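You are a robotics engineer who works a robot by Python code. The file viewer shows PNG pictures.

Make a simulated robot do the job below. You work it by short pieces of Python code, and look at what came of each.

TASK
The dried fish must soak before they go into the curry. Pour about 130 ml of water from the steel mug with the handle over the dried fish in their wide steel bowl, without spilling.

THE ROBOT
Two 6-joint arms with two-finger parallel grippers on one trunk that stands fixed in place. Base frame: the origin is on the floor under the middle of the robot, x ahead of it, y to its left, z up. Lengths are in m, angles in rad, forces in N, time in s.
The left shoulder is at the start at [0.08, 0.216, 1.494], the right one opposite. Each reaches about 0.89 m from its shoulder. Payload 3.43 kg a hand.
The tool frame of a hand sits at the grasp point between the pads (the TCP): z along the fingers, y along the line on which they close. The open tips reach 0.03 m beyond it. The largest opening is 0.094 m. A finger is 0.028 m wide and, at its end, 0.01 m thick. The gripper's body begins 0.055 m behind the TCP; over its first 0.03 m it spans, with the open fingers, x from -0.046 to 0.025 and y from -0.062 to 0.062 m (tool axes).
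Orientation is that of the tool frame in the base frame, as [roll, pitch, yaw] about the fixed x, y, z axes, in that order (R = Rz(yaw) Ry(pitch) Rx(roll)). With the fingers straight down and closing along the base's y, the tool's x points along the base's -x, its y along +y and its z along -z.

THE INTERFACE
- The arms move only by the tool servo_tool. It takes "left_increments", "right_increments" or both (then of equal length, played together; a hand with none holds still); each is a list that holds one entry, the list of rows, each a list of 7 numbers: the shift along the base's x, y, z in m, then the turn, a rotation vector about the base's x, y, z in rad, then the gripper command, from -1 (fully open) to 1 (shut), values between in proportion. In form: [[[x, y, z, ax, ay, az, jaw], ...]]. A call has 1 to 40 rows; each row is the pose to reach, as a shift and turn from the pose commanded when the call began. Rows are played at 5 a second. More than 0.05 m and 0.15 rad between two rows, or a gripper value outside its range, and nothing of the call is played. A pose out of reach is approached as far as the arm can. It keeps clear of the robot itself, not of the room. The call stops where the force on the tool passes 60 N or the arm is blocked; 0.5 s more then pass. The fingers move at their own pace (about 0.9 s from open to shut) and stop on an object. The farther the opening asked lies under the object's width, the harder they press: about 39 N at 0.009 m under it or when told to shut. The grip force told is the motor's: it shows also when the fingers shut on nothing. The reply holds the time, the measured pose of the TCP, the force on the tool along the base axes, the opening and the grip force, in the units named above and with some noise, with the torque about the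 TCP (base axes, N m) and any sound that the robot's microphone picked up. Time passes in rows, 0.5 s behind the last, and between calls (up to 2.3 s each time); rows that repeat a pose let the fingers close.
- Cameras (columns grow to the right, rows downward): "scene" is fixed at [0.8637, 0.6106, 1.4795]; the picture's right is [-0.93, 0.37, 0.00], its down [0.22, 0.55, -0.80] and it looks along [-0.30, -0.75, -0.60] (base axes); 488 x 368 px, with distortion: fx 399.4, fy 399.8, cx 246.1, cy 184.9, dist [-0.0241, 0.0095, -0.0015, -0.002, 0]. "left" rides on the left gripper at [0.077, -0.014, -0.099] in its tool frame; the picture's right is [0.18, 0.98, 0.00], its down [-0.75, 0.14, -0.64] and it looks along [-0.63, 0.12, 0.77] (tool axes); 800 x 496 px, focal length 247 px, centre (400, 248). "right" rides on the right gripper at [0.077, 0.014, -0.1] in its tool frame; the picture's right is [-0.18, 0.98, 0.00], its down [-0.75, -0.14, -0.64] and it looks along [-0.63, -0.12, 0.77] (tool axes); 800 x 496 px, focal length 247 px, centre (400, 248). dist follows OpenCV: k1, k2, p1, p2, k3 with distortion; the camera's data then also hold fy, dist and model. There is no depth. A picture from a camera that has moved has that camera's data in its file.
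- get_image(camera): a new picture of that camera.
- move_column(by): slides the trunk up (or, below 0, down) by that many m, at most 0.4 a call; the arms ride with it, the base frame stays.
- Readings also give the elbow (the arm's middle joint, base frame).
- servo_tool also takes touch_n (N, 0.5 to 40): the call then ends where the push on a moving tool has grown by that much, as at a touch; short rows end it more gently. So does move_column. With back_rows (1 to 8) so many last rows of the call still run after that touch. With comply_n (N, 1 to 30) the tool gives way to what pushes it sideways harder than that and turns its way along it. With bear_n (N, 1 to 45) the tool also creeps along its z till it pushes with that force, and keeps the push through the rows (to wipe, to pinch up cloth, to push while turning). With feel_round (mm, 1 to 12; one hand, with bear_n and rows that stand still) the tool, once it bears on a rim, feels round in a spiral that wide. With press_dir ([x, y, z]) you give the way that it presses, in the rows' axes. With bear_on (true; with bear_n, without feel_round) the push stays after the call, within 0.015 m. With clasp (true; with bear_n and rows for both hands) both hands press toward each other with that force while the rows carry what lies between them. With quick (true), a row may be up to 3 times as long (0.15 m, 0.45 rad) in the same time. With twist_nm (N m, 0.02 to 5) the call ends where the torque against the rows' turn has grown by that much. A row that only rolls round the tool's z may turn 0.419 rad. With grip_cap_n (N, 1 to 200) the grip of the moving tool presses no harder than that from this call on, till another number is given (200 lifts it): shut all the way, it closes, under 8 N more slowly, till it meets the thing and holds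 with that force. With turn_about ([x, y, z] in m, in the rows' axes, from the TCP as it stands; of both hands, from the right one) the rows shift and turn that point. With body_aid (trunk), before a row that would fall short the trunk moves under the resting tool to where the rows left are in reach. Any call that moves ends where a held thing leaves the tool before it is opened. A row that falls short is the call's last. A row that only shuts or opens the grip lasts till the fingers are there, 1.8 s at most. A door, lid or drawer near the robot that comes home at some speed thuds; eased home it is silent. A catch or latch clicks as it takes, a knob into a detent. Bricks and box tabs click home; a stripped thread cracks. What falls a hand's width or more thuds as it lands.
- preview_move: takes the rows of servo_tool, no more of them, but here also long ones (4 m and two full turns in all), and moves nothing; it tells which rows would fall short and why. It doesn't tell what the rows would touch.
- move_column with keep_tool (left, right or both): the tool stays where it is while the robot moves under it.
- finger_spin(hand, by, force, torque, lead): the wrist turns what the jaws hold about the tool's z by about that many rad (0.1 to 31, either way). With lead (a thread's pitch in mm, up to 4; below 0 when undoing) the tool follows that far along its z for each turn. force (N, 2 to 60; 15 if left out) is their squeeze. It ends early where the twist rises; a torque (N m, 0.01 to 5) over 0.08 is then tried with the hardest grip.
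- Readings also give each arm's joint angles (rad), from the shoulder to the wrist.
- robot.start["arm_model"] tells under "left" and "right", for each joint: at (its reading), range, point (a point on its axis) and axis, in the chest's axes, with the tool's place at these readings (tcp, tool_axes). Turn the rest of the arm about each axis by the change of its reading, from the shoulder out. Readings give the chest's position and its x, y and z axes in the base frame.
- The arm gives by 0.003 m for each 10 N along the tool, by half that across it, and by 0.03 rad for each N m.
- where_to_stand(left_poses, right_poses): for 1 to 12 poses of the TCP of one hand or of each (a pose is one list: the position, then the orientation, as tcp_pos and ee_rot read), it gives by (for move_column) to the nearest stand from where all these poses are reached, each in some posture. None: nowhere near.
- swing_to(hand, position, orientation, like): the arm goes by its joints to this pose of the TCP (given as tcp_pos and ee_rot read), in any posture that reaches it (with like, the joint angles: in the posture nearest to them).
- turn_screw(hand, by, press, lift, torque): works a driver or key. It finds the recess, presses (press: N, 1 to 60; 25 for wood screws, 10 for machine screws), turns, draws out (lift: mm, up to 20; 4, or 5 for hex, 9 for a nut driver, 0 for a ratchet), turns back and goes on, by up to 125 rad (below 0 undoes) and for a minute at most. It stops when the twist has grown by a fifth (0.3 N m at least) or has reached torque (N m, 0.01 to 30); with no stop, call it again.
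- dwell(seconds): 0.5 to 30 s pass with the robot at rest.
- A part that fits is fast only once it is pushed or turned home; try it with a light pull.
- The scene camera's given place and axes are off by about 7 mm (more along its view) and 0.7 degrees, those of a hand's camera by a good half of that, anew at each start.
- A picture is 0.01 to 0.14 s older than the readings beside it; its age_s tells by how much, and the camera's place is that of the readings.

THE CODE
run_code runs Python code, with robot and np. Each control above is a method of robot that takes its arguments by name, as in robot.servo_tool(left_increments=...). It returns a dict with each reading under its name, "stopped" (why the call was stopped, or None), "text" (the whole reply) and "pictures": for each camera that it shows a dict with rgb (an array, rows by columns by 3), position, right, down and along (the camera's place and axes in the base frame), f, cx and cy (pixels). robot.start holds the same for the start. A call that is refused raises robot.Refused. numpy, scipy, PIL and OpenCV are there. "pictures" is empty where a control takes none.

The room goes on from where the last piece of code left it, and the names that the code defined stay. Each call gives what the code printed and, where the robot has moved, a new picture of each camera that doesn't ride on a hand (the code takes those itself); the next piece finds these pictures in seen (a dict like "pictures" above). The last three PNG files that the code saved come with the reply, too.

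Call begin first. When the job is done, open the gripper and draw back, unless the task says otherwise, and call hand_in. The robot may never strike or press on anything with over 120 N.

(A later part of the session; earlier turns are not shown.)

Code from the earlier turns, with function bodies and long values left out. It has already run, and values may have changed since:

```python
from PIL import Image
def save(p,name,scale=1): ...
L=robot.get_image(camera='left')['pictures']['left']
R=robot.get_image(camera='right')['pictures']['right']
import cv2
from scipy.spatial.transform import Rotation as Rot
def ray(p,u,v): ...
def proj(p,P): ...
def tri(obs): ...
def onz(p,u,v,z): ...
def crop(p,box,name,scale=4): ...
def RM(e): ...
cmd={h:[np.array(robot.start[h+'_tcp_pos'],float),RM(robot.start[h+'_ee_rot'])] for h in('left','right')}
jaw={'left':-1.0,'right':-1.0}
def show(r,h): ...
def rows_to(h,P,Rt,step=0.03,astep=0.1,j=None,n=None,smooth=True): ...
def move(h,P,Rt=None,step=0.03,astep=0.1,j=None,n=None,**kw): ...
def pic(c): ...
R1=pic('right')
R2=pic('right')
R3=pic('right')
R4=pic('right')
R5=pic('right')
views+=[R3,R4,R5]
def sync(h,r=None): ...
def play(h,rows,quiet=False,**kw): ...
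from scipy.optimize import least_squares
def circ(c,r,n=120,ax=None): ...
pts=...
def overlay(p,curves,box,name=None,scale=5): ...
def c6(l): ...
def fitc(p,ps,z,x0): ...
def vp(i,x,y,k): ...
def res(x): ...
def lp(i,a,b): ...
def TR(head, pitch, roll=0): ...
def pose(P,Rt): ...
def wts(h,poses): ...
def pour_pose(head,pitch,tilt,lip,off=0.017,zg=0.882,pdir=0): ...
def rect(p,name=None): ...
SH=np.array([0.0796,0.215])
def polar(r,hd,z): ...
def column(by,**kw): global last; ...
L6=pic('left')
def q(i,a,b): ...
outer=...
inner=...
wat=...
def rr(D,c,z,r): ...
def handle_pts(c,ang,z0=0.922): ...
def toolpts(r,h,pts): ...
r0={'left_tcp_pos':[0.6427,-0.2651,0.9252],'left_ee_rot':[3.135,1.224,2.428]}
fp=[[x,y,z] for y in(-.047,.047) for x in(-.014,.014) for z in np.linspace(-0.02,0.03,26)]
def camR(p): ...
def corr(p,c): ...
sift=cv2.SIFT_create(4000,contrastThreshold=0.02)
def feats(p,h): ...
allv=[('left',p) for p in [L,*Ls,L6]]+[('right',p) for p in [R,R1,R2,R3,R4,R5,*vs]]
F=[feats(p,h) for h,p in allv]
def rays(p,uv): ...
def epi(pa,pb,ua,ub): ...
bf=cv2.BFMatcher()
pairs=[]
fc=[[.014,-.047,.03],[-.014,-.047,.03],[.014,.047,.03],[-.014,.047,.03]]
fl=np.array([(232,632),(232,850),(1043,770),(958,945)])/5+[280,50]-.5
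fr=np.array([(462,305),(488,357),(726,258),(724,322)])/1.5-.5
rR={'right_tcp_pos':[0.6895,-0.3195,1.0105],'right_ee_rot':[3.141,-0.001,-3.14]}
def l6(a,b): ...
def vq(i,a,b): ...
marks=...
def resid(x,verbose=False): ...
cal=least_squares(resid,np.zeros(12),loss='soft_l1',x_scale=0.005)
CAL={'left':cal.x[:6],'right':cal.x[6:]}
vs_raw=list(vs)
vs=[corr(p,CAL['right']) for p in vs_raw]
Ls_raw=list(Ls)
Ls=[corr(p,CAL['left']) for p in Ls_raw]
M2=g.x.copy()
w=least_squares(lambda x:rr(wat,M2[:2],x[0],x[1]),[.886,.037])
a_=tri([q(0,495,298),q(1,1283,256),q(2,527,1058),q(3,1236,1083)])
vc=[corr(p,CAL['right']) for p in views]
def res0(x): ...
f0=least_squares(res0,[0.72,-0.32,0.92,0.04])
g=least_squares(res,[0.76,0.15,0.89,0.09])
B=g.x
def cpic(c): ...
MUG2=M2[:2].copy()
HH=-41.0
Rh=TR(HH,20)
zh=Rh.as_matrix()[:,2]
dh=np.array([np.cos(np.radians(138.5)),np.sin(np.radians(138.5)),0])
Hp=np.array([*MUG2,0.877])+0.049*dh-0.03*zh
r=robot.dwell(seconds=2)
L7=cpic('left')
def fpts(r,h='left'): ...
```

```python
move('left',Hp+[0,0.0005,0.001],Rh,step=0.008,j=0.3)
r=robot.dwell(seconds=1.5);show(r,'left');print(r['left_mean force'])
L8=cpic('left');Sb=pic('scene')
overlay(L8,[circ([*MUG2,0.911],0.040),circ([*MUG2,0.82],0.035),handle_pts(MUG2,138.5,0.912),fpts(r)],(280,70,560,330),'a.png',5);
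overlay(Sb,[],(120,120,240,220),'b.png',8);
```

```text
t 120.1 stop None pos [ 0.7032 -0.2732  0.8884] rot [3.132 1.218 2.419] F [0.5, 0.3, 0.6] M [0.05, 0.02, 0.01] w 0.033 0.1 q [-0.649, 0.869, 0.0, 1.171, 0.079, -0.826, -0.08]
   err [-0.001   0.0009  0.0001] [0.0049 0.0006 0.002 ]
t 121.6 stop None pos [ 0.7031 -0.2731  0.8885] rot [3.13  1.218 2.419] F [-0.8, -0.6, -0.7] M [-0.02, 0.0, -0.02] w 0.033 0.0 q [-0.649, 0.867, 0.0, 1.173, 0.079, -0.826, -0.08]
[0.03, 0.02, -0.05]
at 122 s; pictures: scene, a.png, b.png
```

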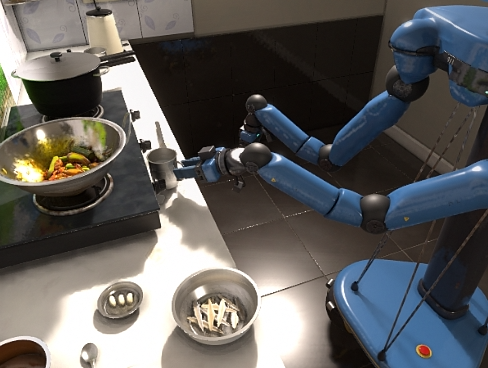

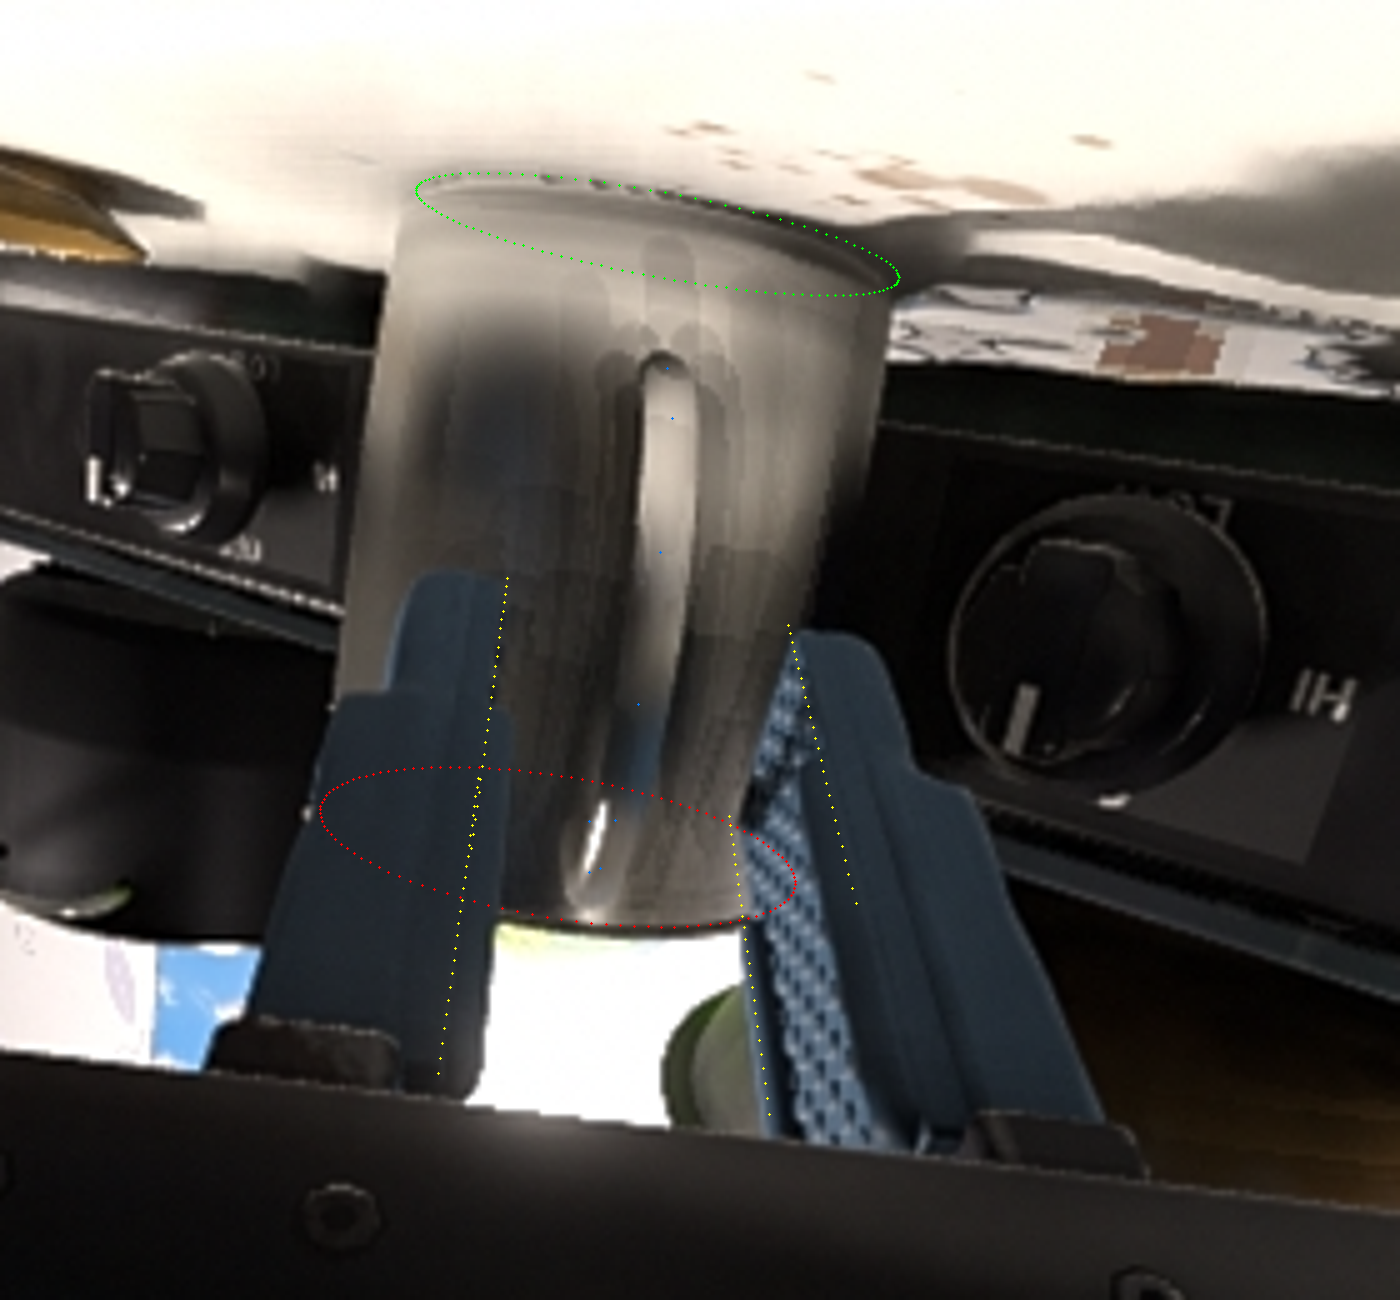

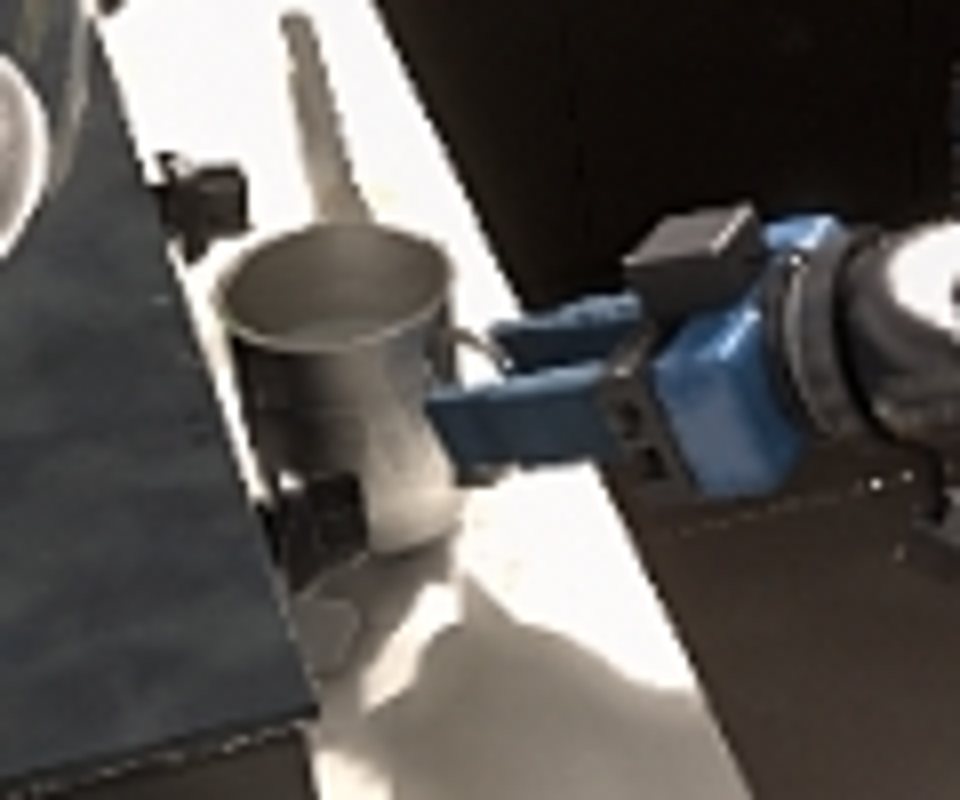

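```python
def jaws(h,j1,n=8,hold=3,**kw):
    j0=jaw[h]
    return play(h,[[0,0,0,0,0,0,float(j0+(j1-j0)*k/n)] for k in range(1,n+1)]+[[0,0,0,0,0,0,float(j1)]]*hold,**kw)
jaws('left',0.75,n=4,hold=1)
r=jaws('left',1.0,n=4);print(r.get('left_mean force'))
if r['left_gripper_width']>0.002:
    P=cmd['left'][0]+[-0.027,-0.016,0.001]
    r=move('left',P,n=25)
    r=robot.dwell(seconds=2);show(r,'left');print(r['left_mean force'])
L9=cpic('left');Sb=pic('scene');MUG3=MUG2+[-0.027,-0.016]
overlay(L9,[circ([*MUG3,0.911],0.040),circ([*MUG3,0.82],0.035),handle_pts(MUG3,138.5,0.912),fpts(r)],(280,70,560,330),'a.png',5);
```

```text
t 124.2 stop None pos [ 0.7028 -0.2734  0.888 ] rot [3.126 1.22  2.412] F [0.0, 0.3, -0.3] M [0.01, -0.01, 0.01] w 0.0118 0.1 q [-0.651, 0.866, 0.0, 1.173, 0.077, -0.82, -0.08]
   err [-0.0014  0.0007 -0.0003] [ 0.0052 -0.0022  0.0006]
t 126.4 stop None pos [ 0.7035 -0.2746  0.888 ] rot [3.122 1.218 2.409] F [-0.1, 0.3, 1.4] M [-0.03, -0.04, 0.02] w 0.0058 38.8 q [-0.651, 0.864, 0.0, 1.175, 0.077, -0.822, -0.08]
   err [-0.0007 -0.0005 -0.0003] [ 0.0075 -0.0017  0.0014]
[-0.48, 0.36, 0.39]
t 131.6 stop None pos [ 0.678  -0.2904  0.8873] rot [3.126 1.21  2.412] F [0.1, 0.2, -1.2] M [0.07, 0.13, -0.01] w 0.0058 39.0 q [-0.702, 0.838, 0.0, 1.236, 0.012, -0.862, -0.017]
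   err [ 0.0008 -0.0003 -0.002 ] [0.0118 0.0052 0.0006]
t 133.6 stop None pos [ 0.6783 -0.29    0.8874] rot [3.125 1.21  2.412] F [-0.4, 0.4, -3.0] M [0.15, 0.21, -0.01] w 0.0058 39.0 q [-0.702, 0.84, 0.0, 1.236, 0.012, -0.862, -0.017]
[0.13, -0.22, -2.65]
at 134 s; pictures: scene, a.png
```

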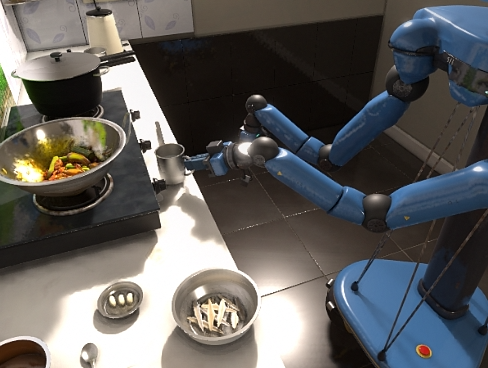

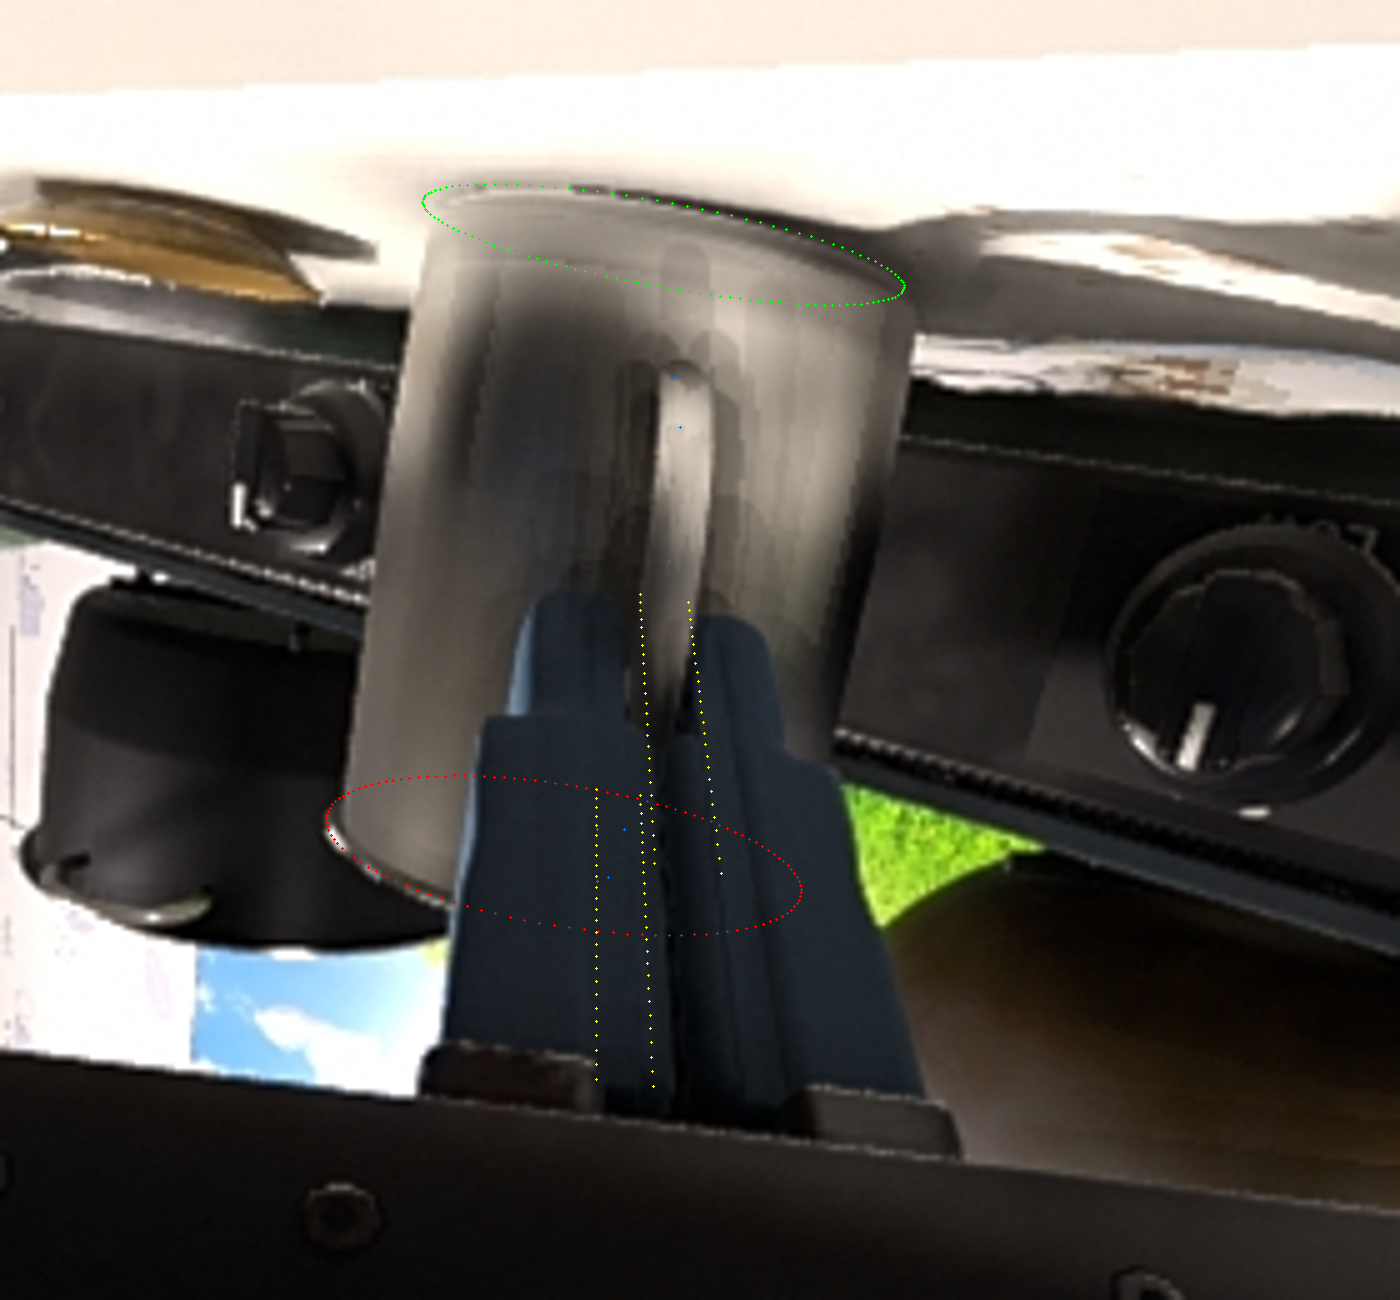

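```python
for k in range(4):
    move('left',cmd['left'][0]+[0,0,-0.0008],n=3,quiet=True)
    r=robot.dwell(seconds=1.5);print(r['left_mean force'],r['left_moment'],r['left_tcp_pos'])
    if r['left_mean force'][2]>-1.0: break
jaws('left',0.7,n=6,hold=1,quiet=True)
r=jaws('left',-1.0,n=6,hold=3)
r=robot.dwell(seconds=1)
L10=cpic('left');MUG3=MUG2+[-0.026,-0.0155]
overlay(L10,[circ([*MUG3,0.911],0.040),circ([*MUG3,0.82],0.035),handle_pts(MUG3,138.5,0.912),fpts(r)],(280,70,560,330),'a.png',5);
```

```text
[-0.09, 0.03, -1.39] [0.09, 0.16, -0.02] [0.6779, -0.2899, 0.8886]
[1.09, -0.27, 0.99] [-0.09, -0.03, 0.05] [0.6768, -0.2904, 0.8888]
t 144.5 stop None pos [ 0.6773 -0.2897  0.8883] rot [3.135 1.216 2.426] F [0.6, -0.1, -0.3] M [0.0, -0.01, 0.02] w 0.0935 0.0 q [-0.702, 0.836, 0.0, 1.232, 0.01, -0.852, -0.012]
   err [0.0001 0.0004 0.0006] [0.0055 0.0028 0.0062]
at 146 s; pictures: scene, a.png
```

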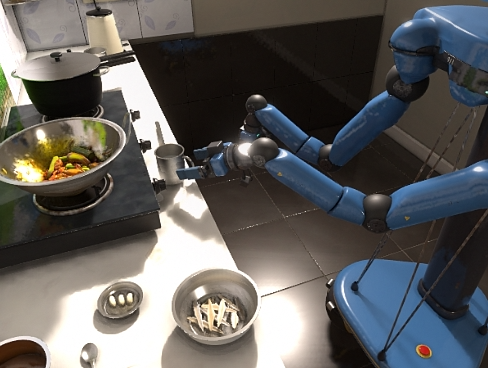

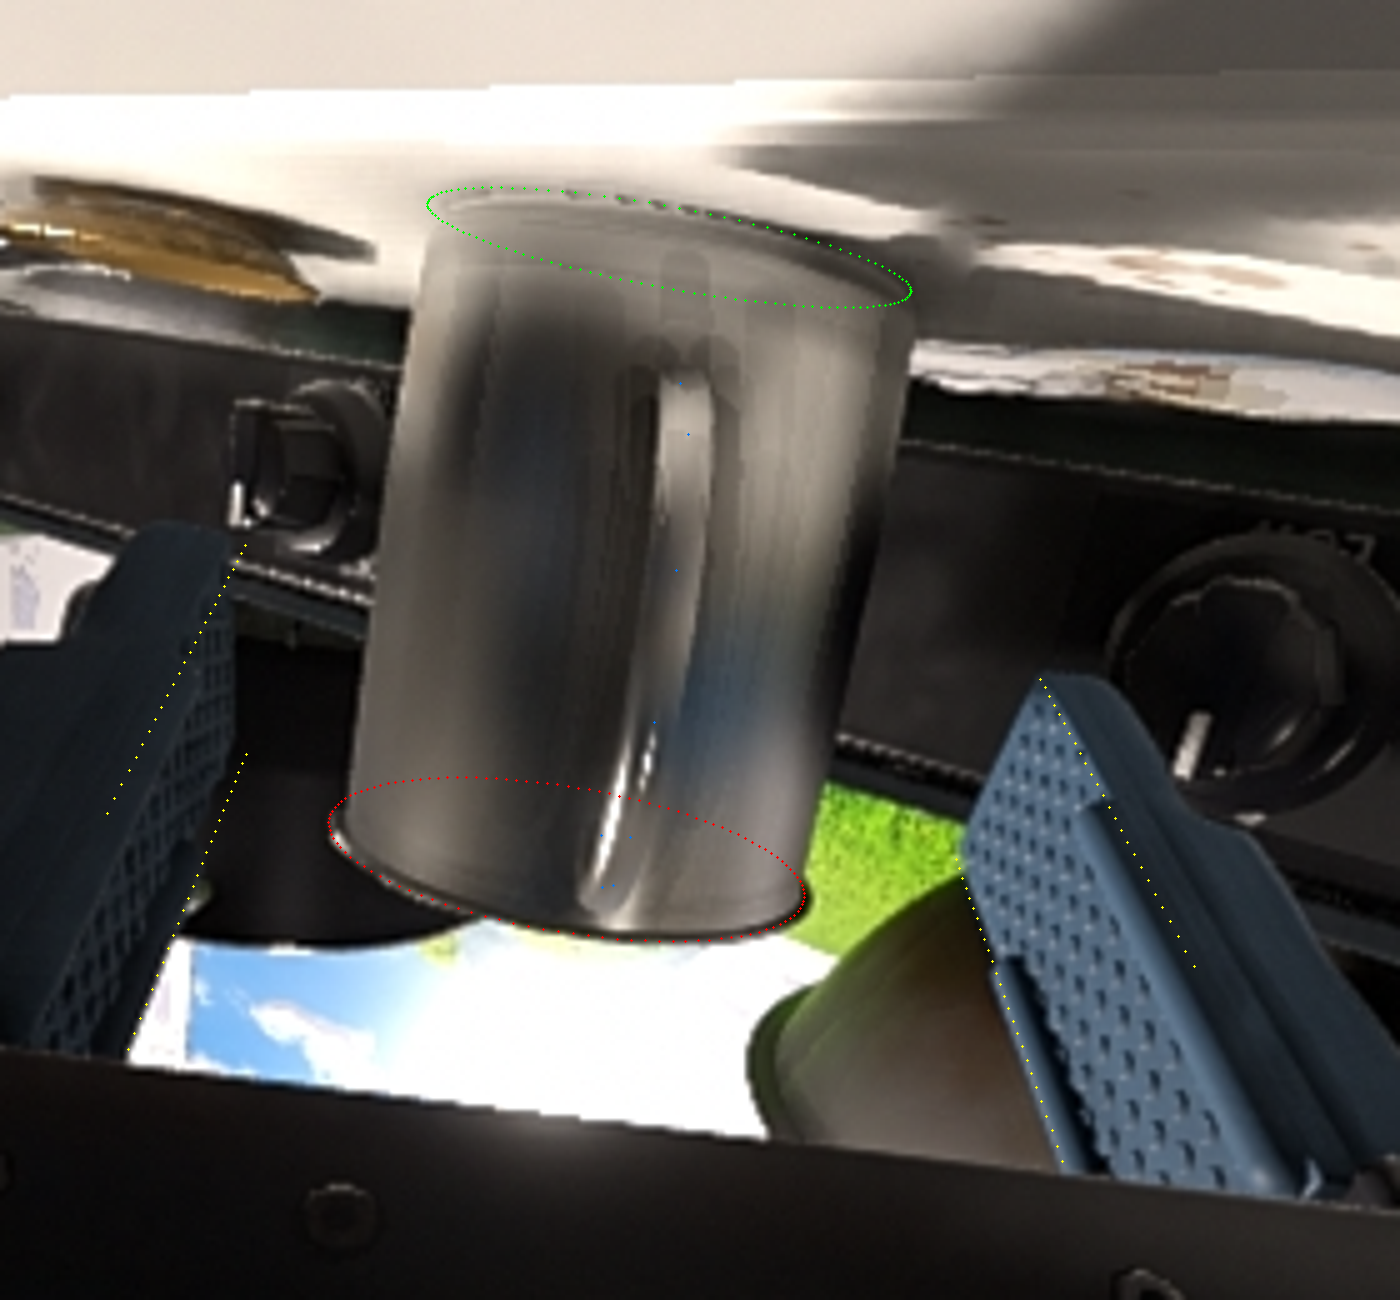

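```python
G=np.array([*MUG3,0.875])-0.016*zh;print(G)
rows=rows_to('left',G,Rh,step=0.006);print(robot.preview_move(left_increments=[rows])['text'])
r=play('left',rows,touch_n=3)
r=robot.dwell(seconds=3);show(r,'left');print(r['left_mean force'])
L11=cpic('left');Sb=pic('scene')
overlay(L11,[circ([*MUG3,0.911],0.040),circ([*MUG3,0.82],0.035),handle_pts(MUG3,138.5,0.912),fpts(r)],(240,0,600,330),'a.png',4);
overlay(Sb,[],(120,120,240,220),'b.png',8);
```

```text
[ 0.7248 -0.3312  0.8805]
every row is in reach
t 149.4 stop None pos [ 0.7247 -0.3302  0.8807] rot [3.135 1.216 2.426] F [0.0, -0.2, -0.7] M [0.01, 0.04, 0.07] w 0.0935 0.0 q [-0.7, 1.065, 0.0, 0.749, 0.017, -0.595, -0.019]
   err [-0.0001  0.001   0.0002] [0.0055 0.0028 0.0062]
t 152.4 stop None pos [ 0.7249 -0.3304  0.8802] rot [3.135 1.216 2.426] F [0.6, 0.2, 0.5] M [0.03, 0.01, 0.0] w 0.0935 0.1 q [-0.7, 1.066, 0.0, 0.744, 0.017, -0.593, -0.019]
[0.17, 0.1, -0.09]
at 152 s; pictures: scene, a.png, b.png
```

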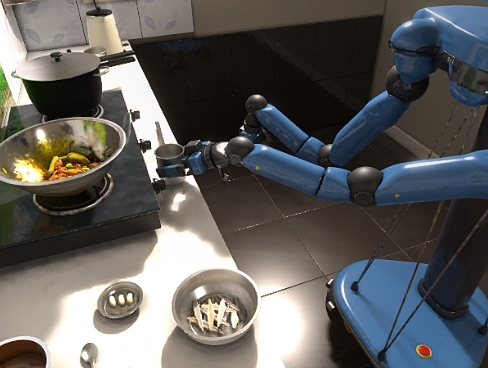

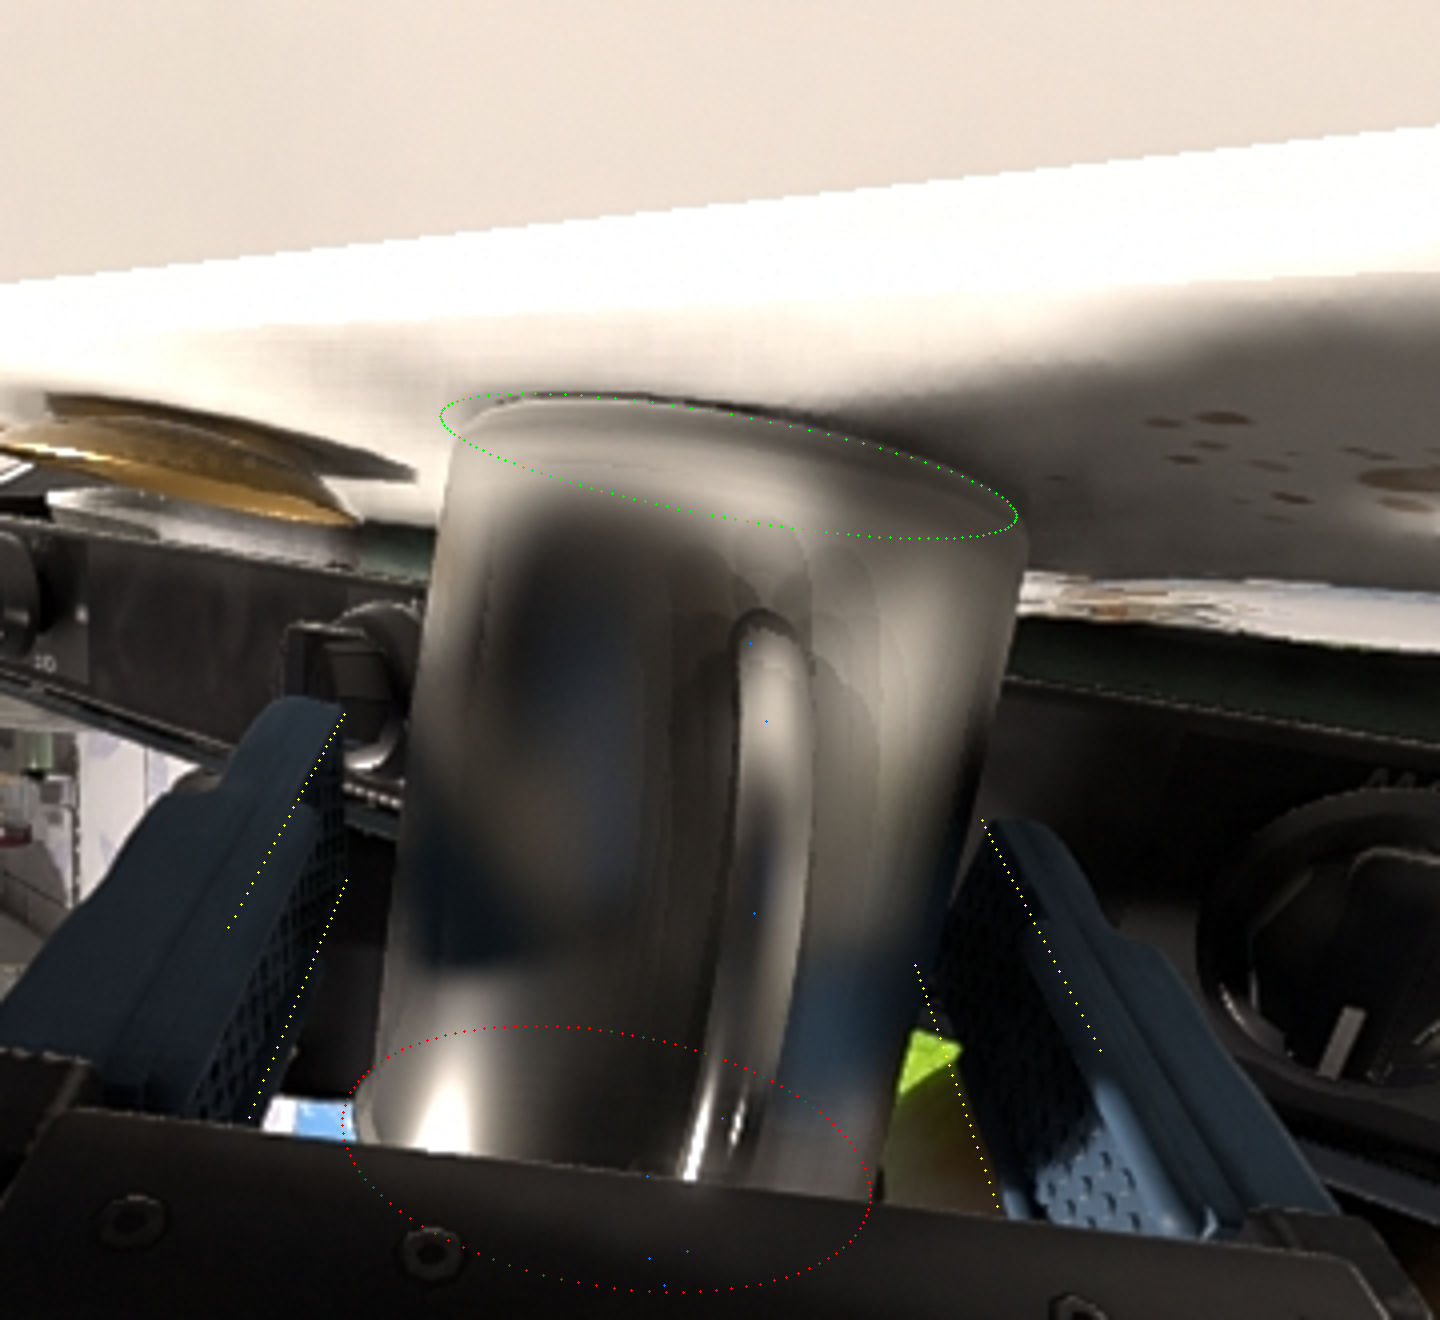

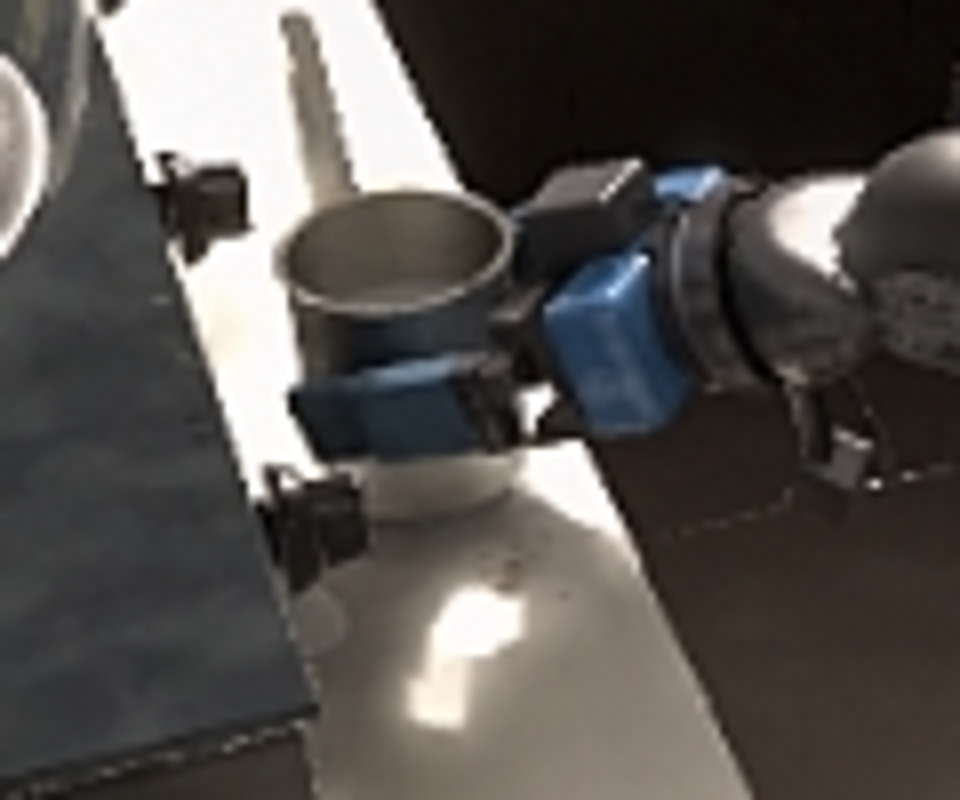

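```python
yh=Rh.as_matrix()[:,1]
move('left',cmd['left'][0]+0.0008*yh,n=3,quiet=True)
jaws('left',-0.55,n=7,hold=1)
r=jaws('left',0.0,n=6,hold=3);print(r.get('left_mean force'))
r=robot.dwell(seconds=1.5);show(r,'left')
grasp_r=r;GP=cmd['left'][0].copy();L12=cpic('left')
if r['left_gripper_force']>25 and r['left_gripper_width']>0.06:
    move('left',GP+[0,0,0.03],n=12)
    r=robot.dwell(seconds=20);show(r,'left');print(r['left_mean force'])
L13=cpic('left')
a=overlay(L12,[],(280,40,560,310),scale=3);b=overlay(L13,[],(280,40,560,310),scale=3)
Image.fromarray(np.hstack([a,b])).save('a.png')
```

```text
t 155.8 stop None pos [ 0.7257 -0.3301  0.88  ] rot [3.135 1.22  2.425] F [-0.9, 0.1, -1.0] M [0.01, 0.04, -0.01] w 0.076 12.4 q [-0.7, 1.068, 0.0, 0.737, 0.016, -0.585, -0.019]
   err [ 0.0004  0.0005 -0.0005] [ 0.0028 -0.0002  0.0052]
t 158.3 stop None pos [ 0.7255 -0.3301  0.8804] rot [3.135 1.217 2.425] F [-0.1, 0.1, -0.5] M [0.01, -0.04, -0.02] w 0.073 38.5 q [-0.7, 1.07, 0.0, 0.737, 0.016, -0.588, -0.017]
   err [ 0.0002  0.0005 -0.0001] [0.0048 0.0021 0.0052]
[-0.27, 0.38, 0.0]
t 159.8 stop None pos [ 0.7255 -0.3301  0.8804] rot [3.135 1.219 2.425] F [-0.7, -0.1, -0.7] M [0.02, 0.03, -0.03] w 0.073 38.6 q [-0.7, 1.07, 0.0, 0.737, 0.016, -0.588, -0.019]
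t 162.6 stop None pos [ 0.7241 -0.3311  0.9113] rot [3.135 1.217 2.425] F [-0.2, -0.3, -3.3] M [0.09, 0.01, 0.02] w 0.073 38.5 q [-0.702, 1.089, 0.0, 0.794, 0.012, -0.667, -0.016]
   err [-0.0012 -0.0005  0.0008] [0.0048 0.0021 0.0052]
t 182.6 stop None pos [ 0.724  -0.3311  0.9112] rot [3.135 1.217 2.425] F [-0.1, 0.6, -3.3] M [0.05, 0.02, -0.03] w 0.073 38.4 q [-0.702, 1.089, 0.0, 0.794, 0.012, -0.667, -0.016]
[0.0, 0.0, -3.27]
at 183 s; pictures: scene, a.png
```

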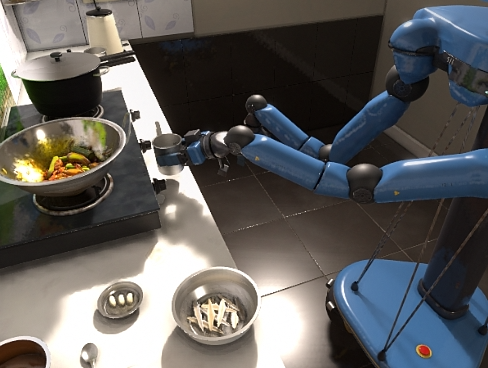

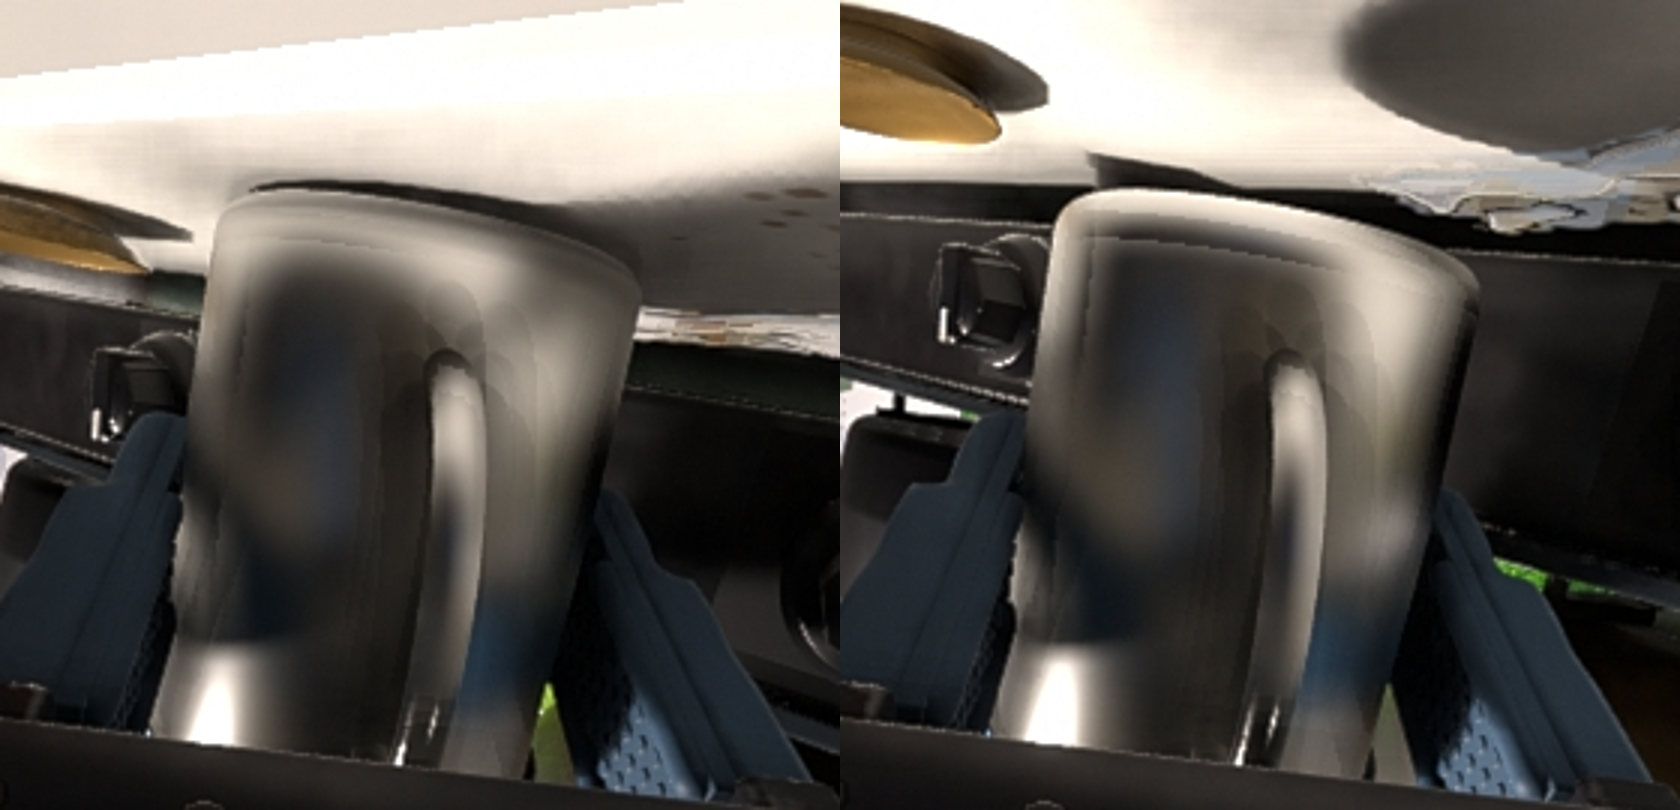

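```python
# mug frame in the tool
Rt0=RM(grasp_r['left_ee_rot']);P0=np.array(grasp_r['left_tcp_pos'])
mug_c=np.array([*(MUG3+0.0012*yh[:2]),0.911])
rim_t=Rt0.inv().apply(mug_c-P0);up_t=Rt0.inv().apply([0,0,1.0]);print(rim_t,up_t)
fw_t=np.cross([0,1,0],up_t);fw_t/=np.linalg.norm(fw_t);fw_t*=np.sign(fw_t[2]);print(fw_t)
lip_t=rim_t+0.039*fw_t
HB=np.degrees(np.arctan2(*(B[:2]-SH)[::-1]));print(HB)
move('left',polar(0.78,HH,0.965),Rh,step=0.015)
rows=rows_to('left',polar(0.62,HB,0.97),TR(HB,20),n=40);print(robot.preview_move(left_increments=[rows])['text'])
r=play('left',rows)
r=robot.dwell(seconds=2);print(r['left_mean force'])
L14=cpic('left');save(L14,'l.png',1.5)
```

```text
[-0.034  -0.0001  0.0038] [-0.9388  0.0023 -0.3446]
[-0.3446  0.      0.9388]
-5.523846780174055
t 184.9 stop None pos [ 0.6697 -0.2977  0.964 ] rot [3.135 1.215 2.424] F [0.0, 0.8, -3.0] M [0.04, 0.05, 0.01] w 0.073 38.7 q [-0.717, 0.941, 0.0, 1.292, -0.009, -1.016, 0.005]
   err [ 0.0014 -0.001  -0.001 ] [0.0061 0.0036 0.0042]
every row is in reach
t 193.3 stop None pos [0.6974 0.156  0.9702] rot [3.133 1.216 3.042] F [0.2, 0.3, -3.1] M [0.04, 0.09, -0.01] w 0.073 38.5 q [-0.099, 0.618, 0.0, 2.018, -0.01, -1.417, 0.002]
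   err [0.0007 0.0007 0.0002] [0.0035 0.0054 0.0049]
[-0.24, 0.0, -3.32]
at 195 s; pictures: scene, l.png
```

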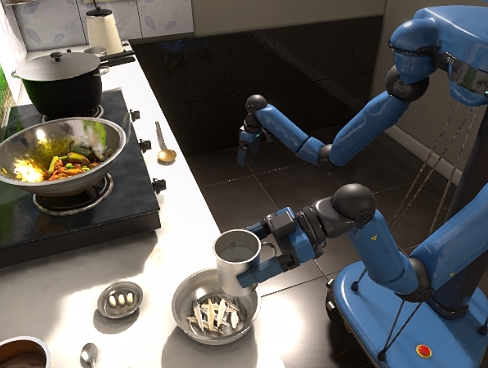

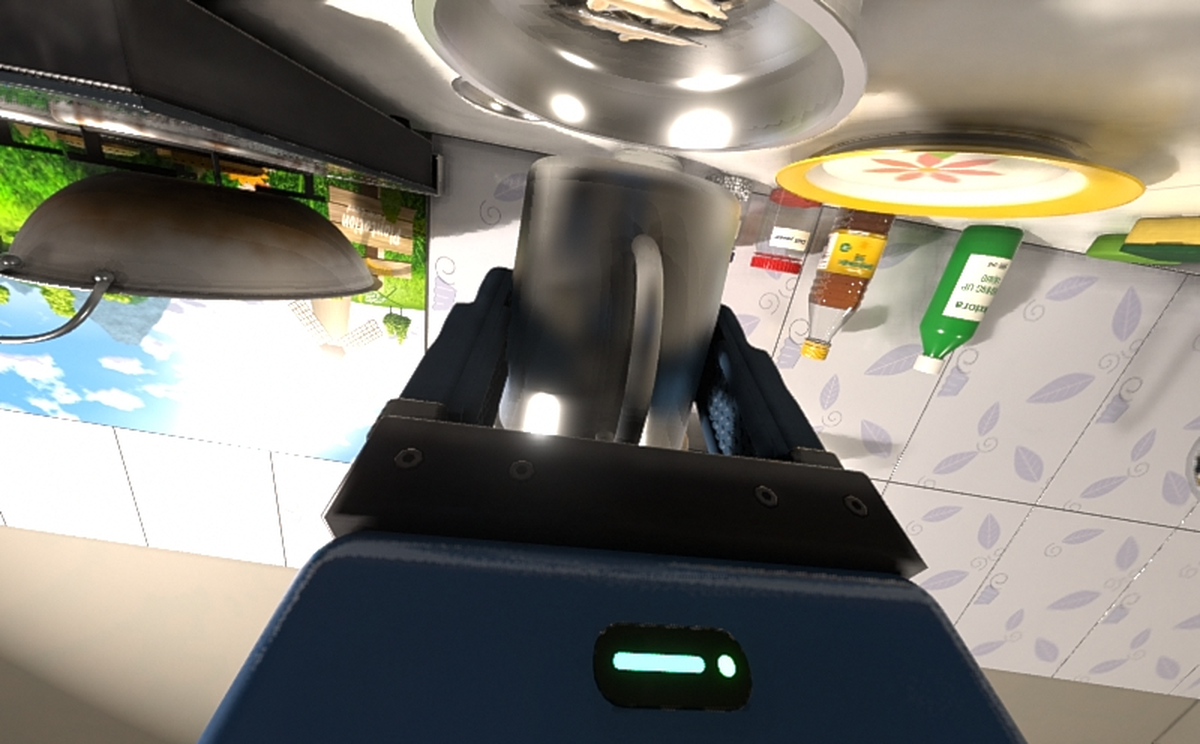

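```python
r=column(0.28,keep_tool='left')
# right hand as an observer
for P,Rt in (([0.50,-0.42,1.05],TR(-10,70)),([0.64,-0.10,1.06],TR(55,65))):
    rows=rows_to('right',P,Rt);t=robot.preview_move(right_increments=[rows])['text'];print(t)
    if 'every row' not in t: break
    play('right',rows)
R7=cpic('right');save(R7,'r.png',1.5)
```

```text
t: 199.9
left_tcp_pos: [0.6959, 0.157, 0.9673]
left_ee_rot: [3.133, 1.216, 3.042]
left_contact_force: [0.0, -0.6, -2.9]
left_moment: [0.02, 0.08, 0.0]
left_gripper_width: 0.073
left_gripper_force: 38.7
left_joint angles: [-0.099, 0.209, 0.0, 1.644, -0.016, -0.637, 0.01]
left_elbow: [0.1902, 0.2033, 0.9862]
right_tcp_pos: [0.3985, -0.6203, 0.9481]
right_ee_rot: [3.138, 0.174, 2.27]
right_contact_force: [0.0, -0.8, -0.2]
right_moment: [0.02, -0.01, -0.01]
right_gripper_width: 0.0939
right_gripper_force: 0.0
right_joint angles: [0.908, 0.44, 0.0, 1.662, 0.01, -1.929, -0.03]
right_elbow: [0.1957, -0.3639, 1.0205]
trunk travel left (down, up): [-0.666, 0.174]
chest position: [0.0008, 0.0001, 1.333]
chest axes: [[1.0, 0.0, -0.0006], [0.0, 1.0, 0.0], [0.0006, 0.0, 1.0]]
right hand would fall short: row 6, 7, 8, 9, 10, 11, 12, 13, 14 (row 6: joint 5 at its end (1 is at the shoulder); short by 0.01 m and 0.017 rad; the last pose is in reach with the trunk moved by 0.05 m; with body_aid the robot looks for a place from which the rows are in reach)
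at 200 s; pictures: scene, r.png
```

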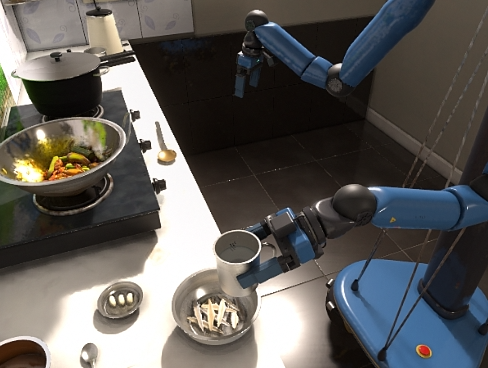

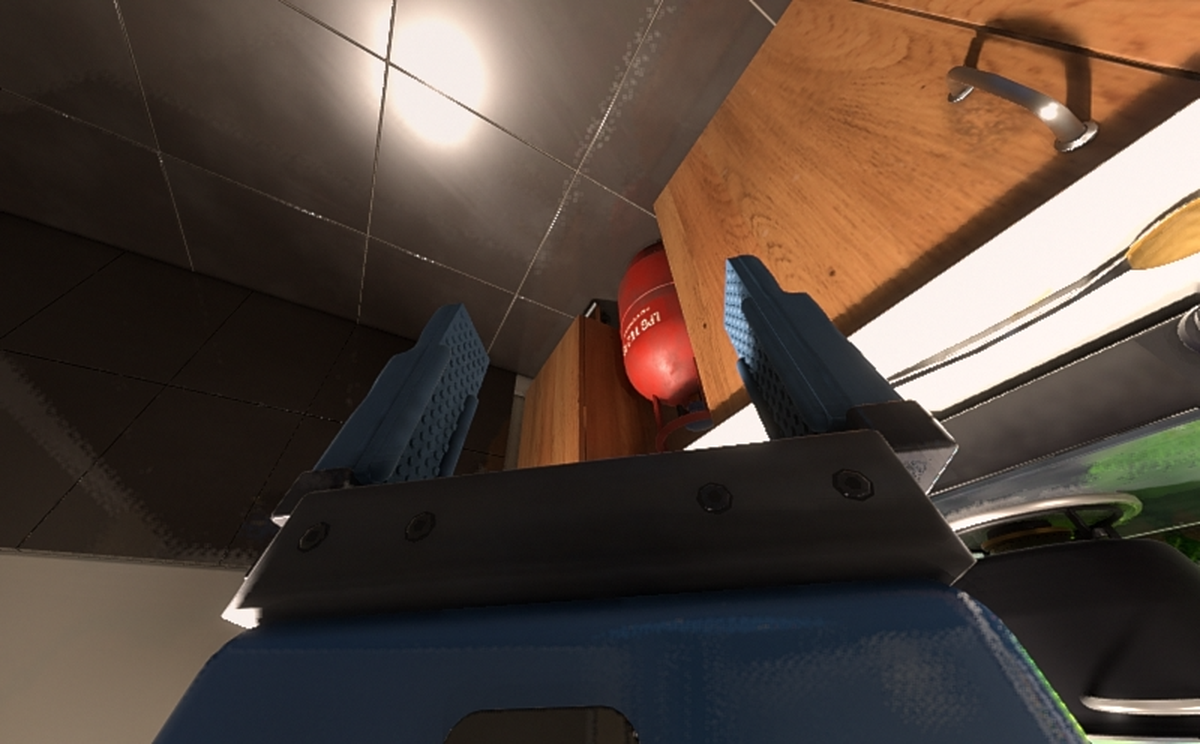

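```python
for P,Rt in (([0.50,-0.48,0.99],TR(-20,55)),([0.62,-0.18,1.01],TR(25,50)),([0.71,-0.03,1.01],TR(62,55))):
    rows=rows_to('right',P,Rt);t=robot.preview_move(right_increments=[rows])['text'];print(t)
    if 'every row' not in t: break
    play('right',rows)
r=robot.dwell(seconds=30);print(r['left_mean force'],r['right_mean force']);W=[r['left_mean force'][2]]
R7=cpic('right');save(R7,'r.png',1.5)
def mugcurves(r):
    Rt=RM(r['left_ee_rot']);P=np.array(r['left_tcp_pos']);t=np.linspace(0,2*np.pi,80,endpoint=False)[:,None]
    ring=np.cos(t)*fw_t+np.sin(t)*np.cross(up_t,fw_t)
    return [P+Rt.apply(rim_t+0.040*ring),P+Rt.apply(rim_t-0.091*up_t+0.035*ring)]
u,v=proj(R7,[0.74,0.15,0.93])[0].astype(int)
overlay(R7,mugcurves(r)+[circ(B[:3],B[3])],(u-120,v-100,u+120,v+100),'a.png',5);
```

```text
every row is in reach
t 202.8 stop None pos [ 0.5001 -0.4793  0.9903] rot [3.139 0.606 2.788] F [0.4, -0.9, 0.1] M [0.03, 0.01, 0.01] w 0.0939 0.1 q [0.625, 0.213, 0.0, 2.044, 0.155, -1.667, -0.209]
   err [0.0001 0.0007 0.0003] [ 0.0037  0.0038 -0.003 ]
every row is in reach
t 206.7 stop None pos [ 0.62   -0.1821  1.0107] rot [-3.135  0.696 -2.704] F [0.2, 0.1, -0.4] M [0.02, -0.01, 0.0] w 0.0939 0.1 q [0.049, 0.316, 0.0, 1.923, 0.298, -1.599, -0.375]
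   err [ 0.     -0.0021  0.0007] [-0.0055 -0.0002 -0.003 ]
every row is in reach
t 209.3 stop None pos [ 0.7094 -0.0319  1.0106] rot [ 3.14   0.61  -2.067] F [-0.2, -1.1, -0.2] M [-0.01, 0.0, 0.0] w 0.0939 0.1 q [-0.14, 0.738, 0.0, 1.225, 0.48, -1.573, -0.838]
   err [-0.0006 -0.0019  0.0006] [-0.0001  0.0016 -0.0066]
[-0.01, 0.01, -3.28] [-0.01, 0.01, -0.02]
at 239 s; pictures: scene, r.png, a.png
```

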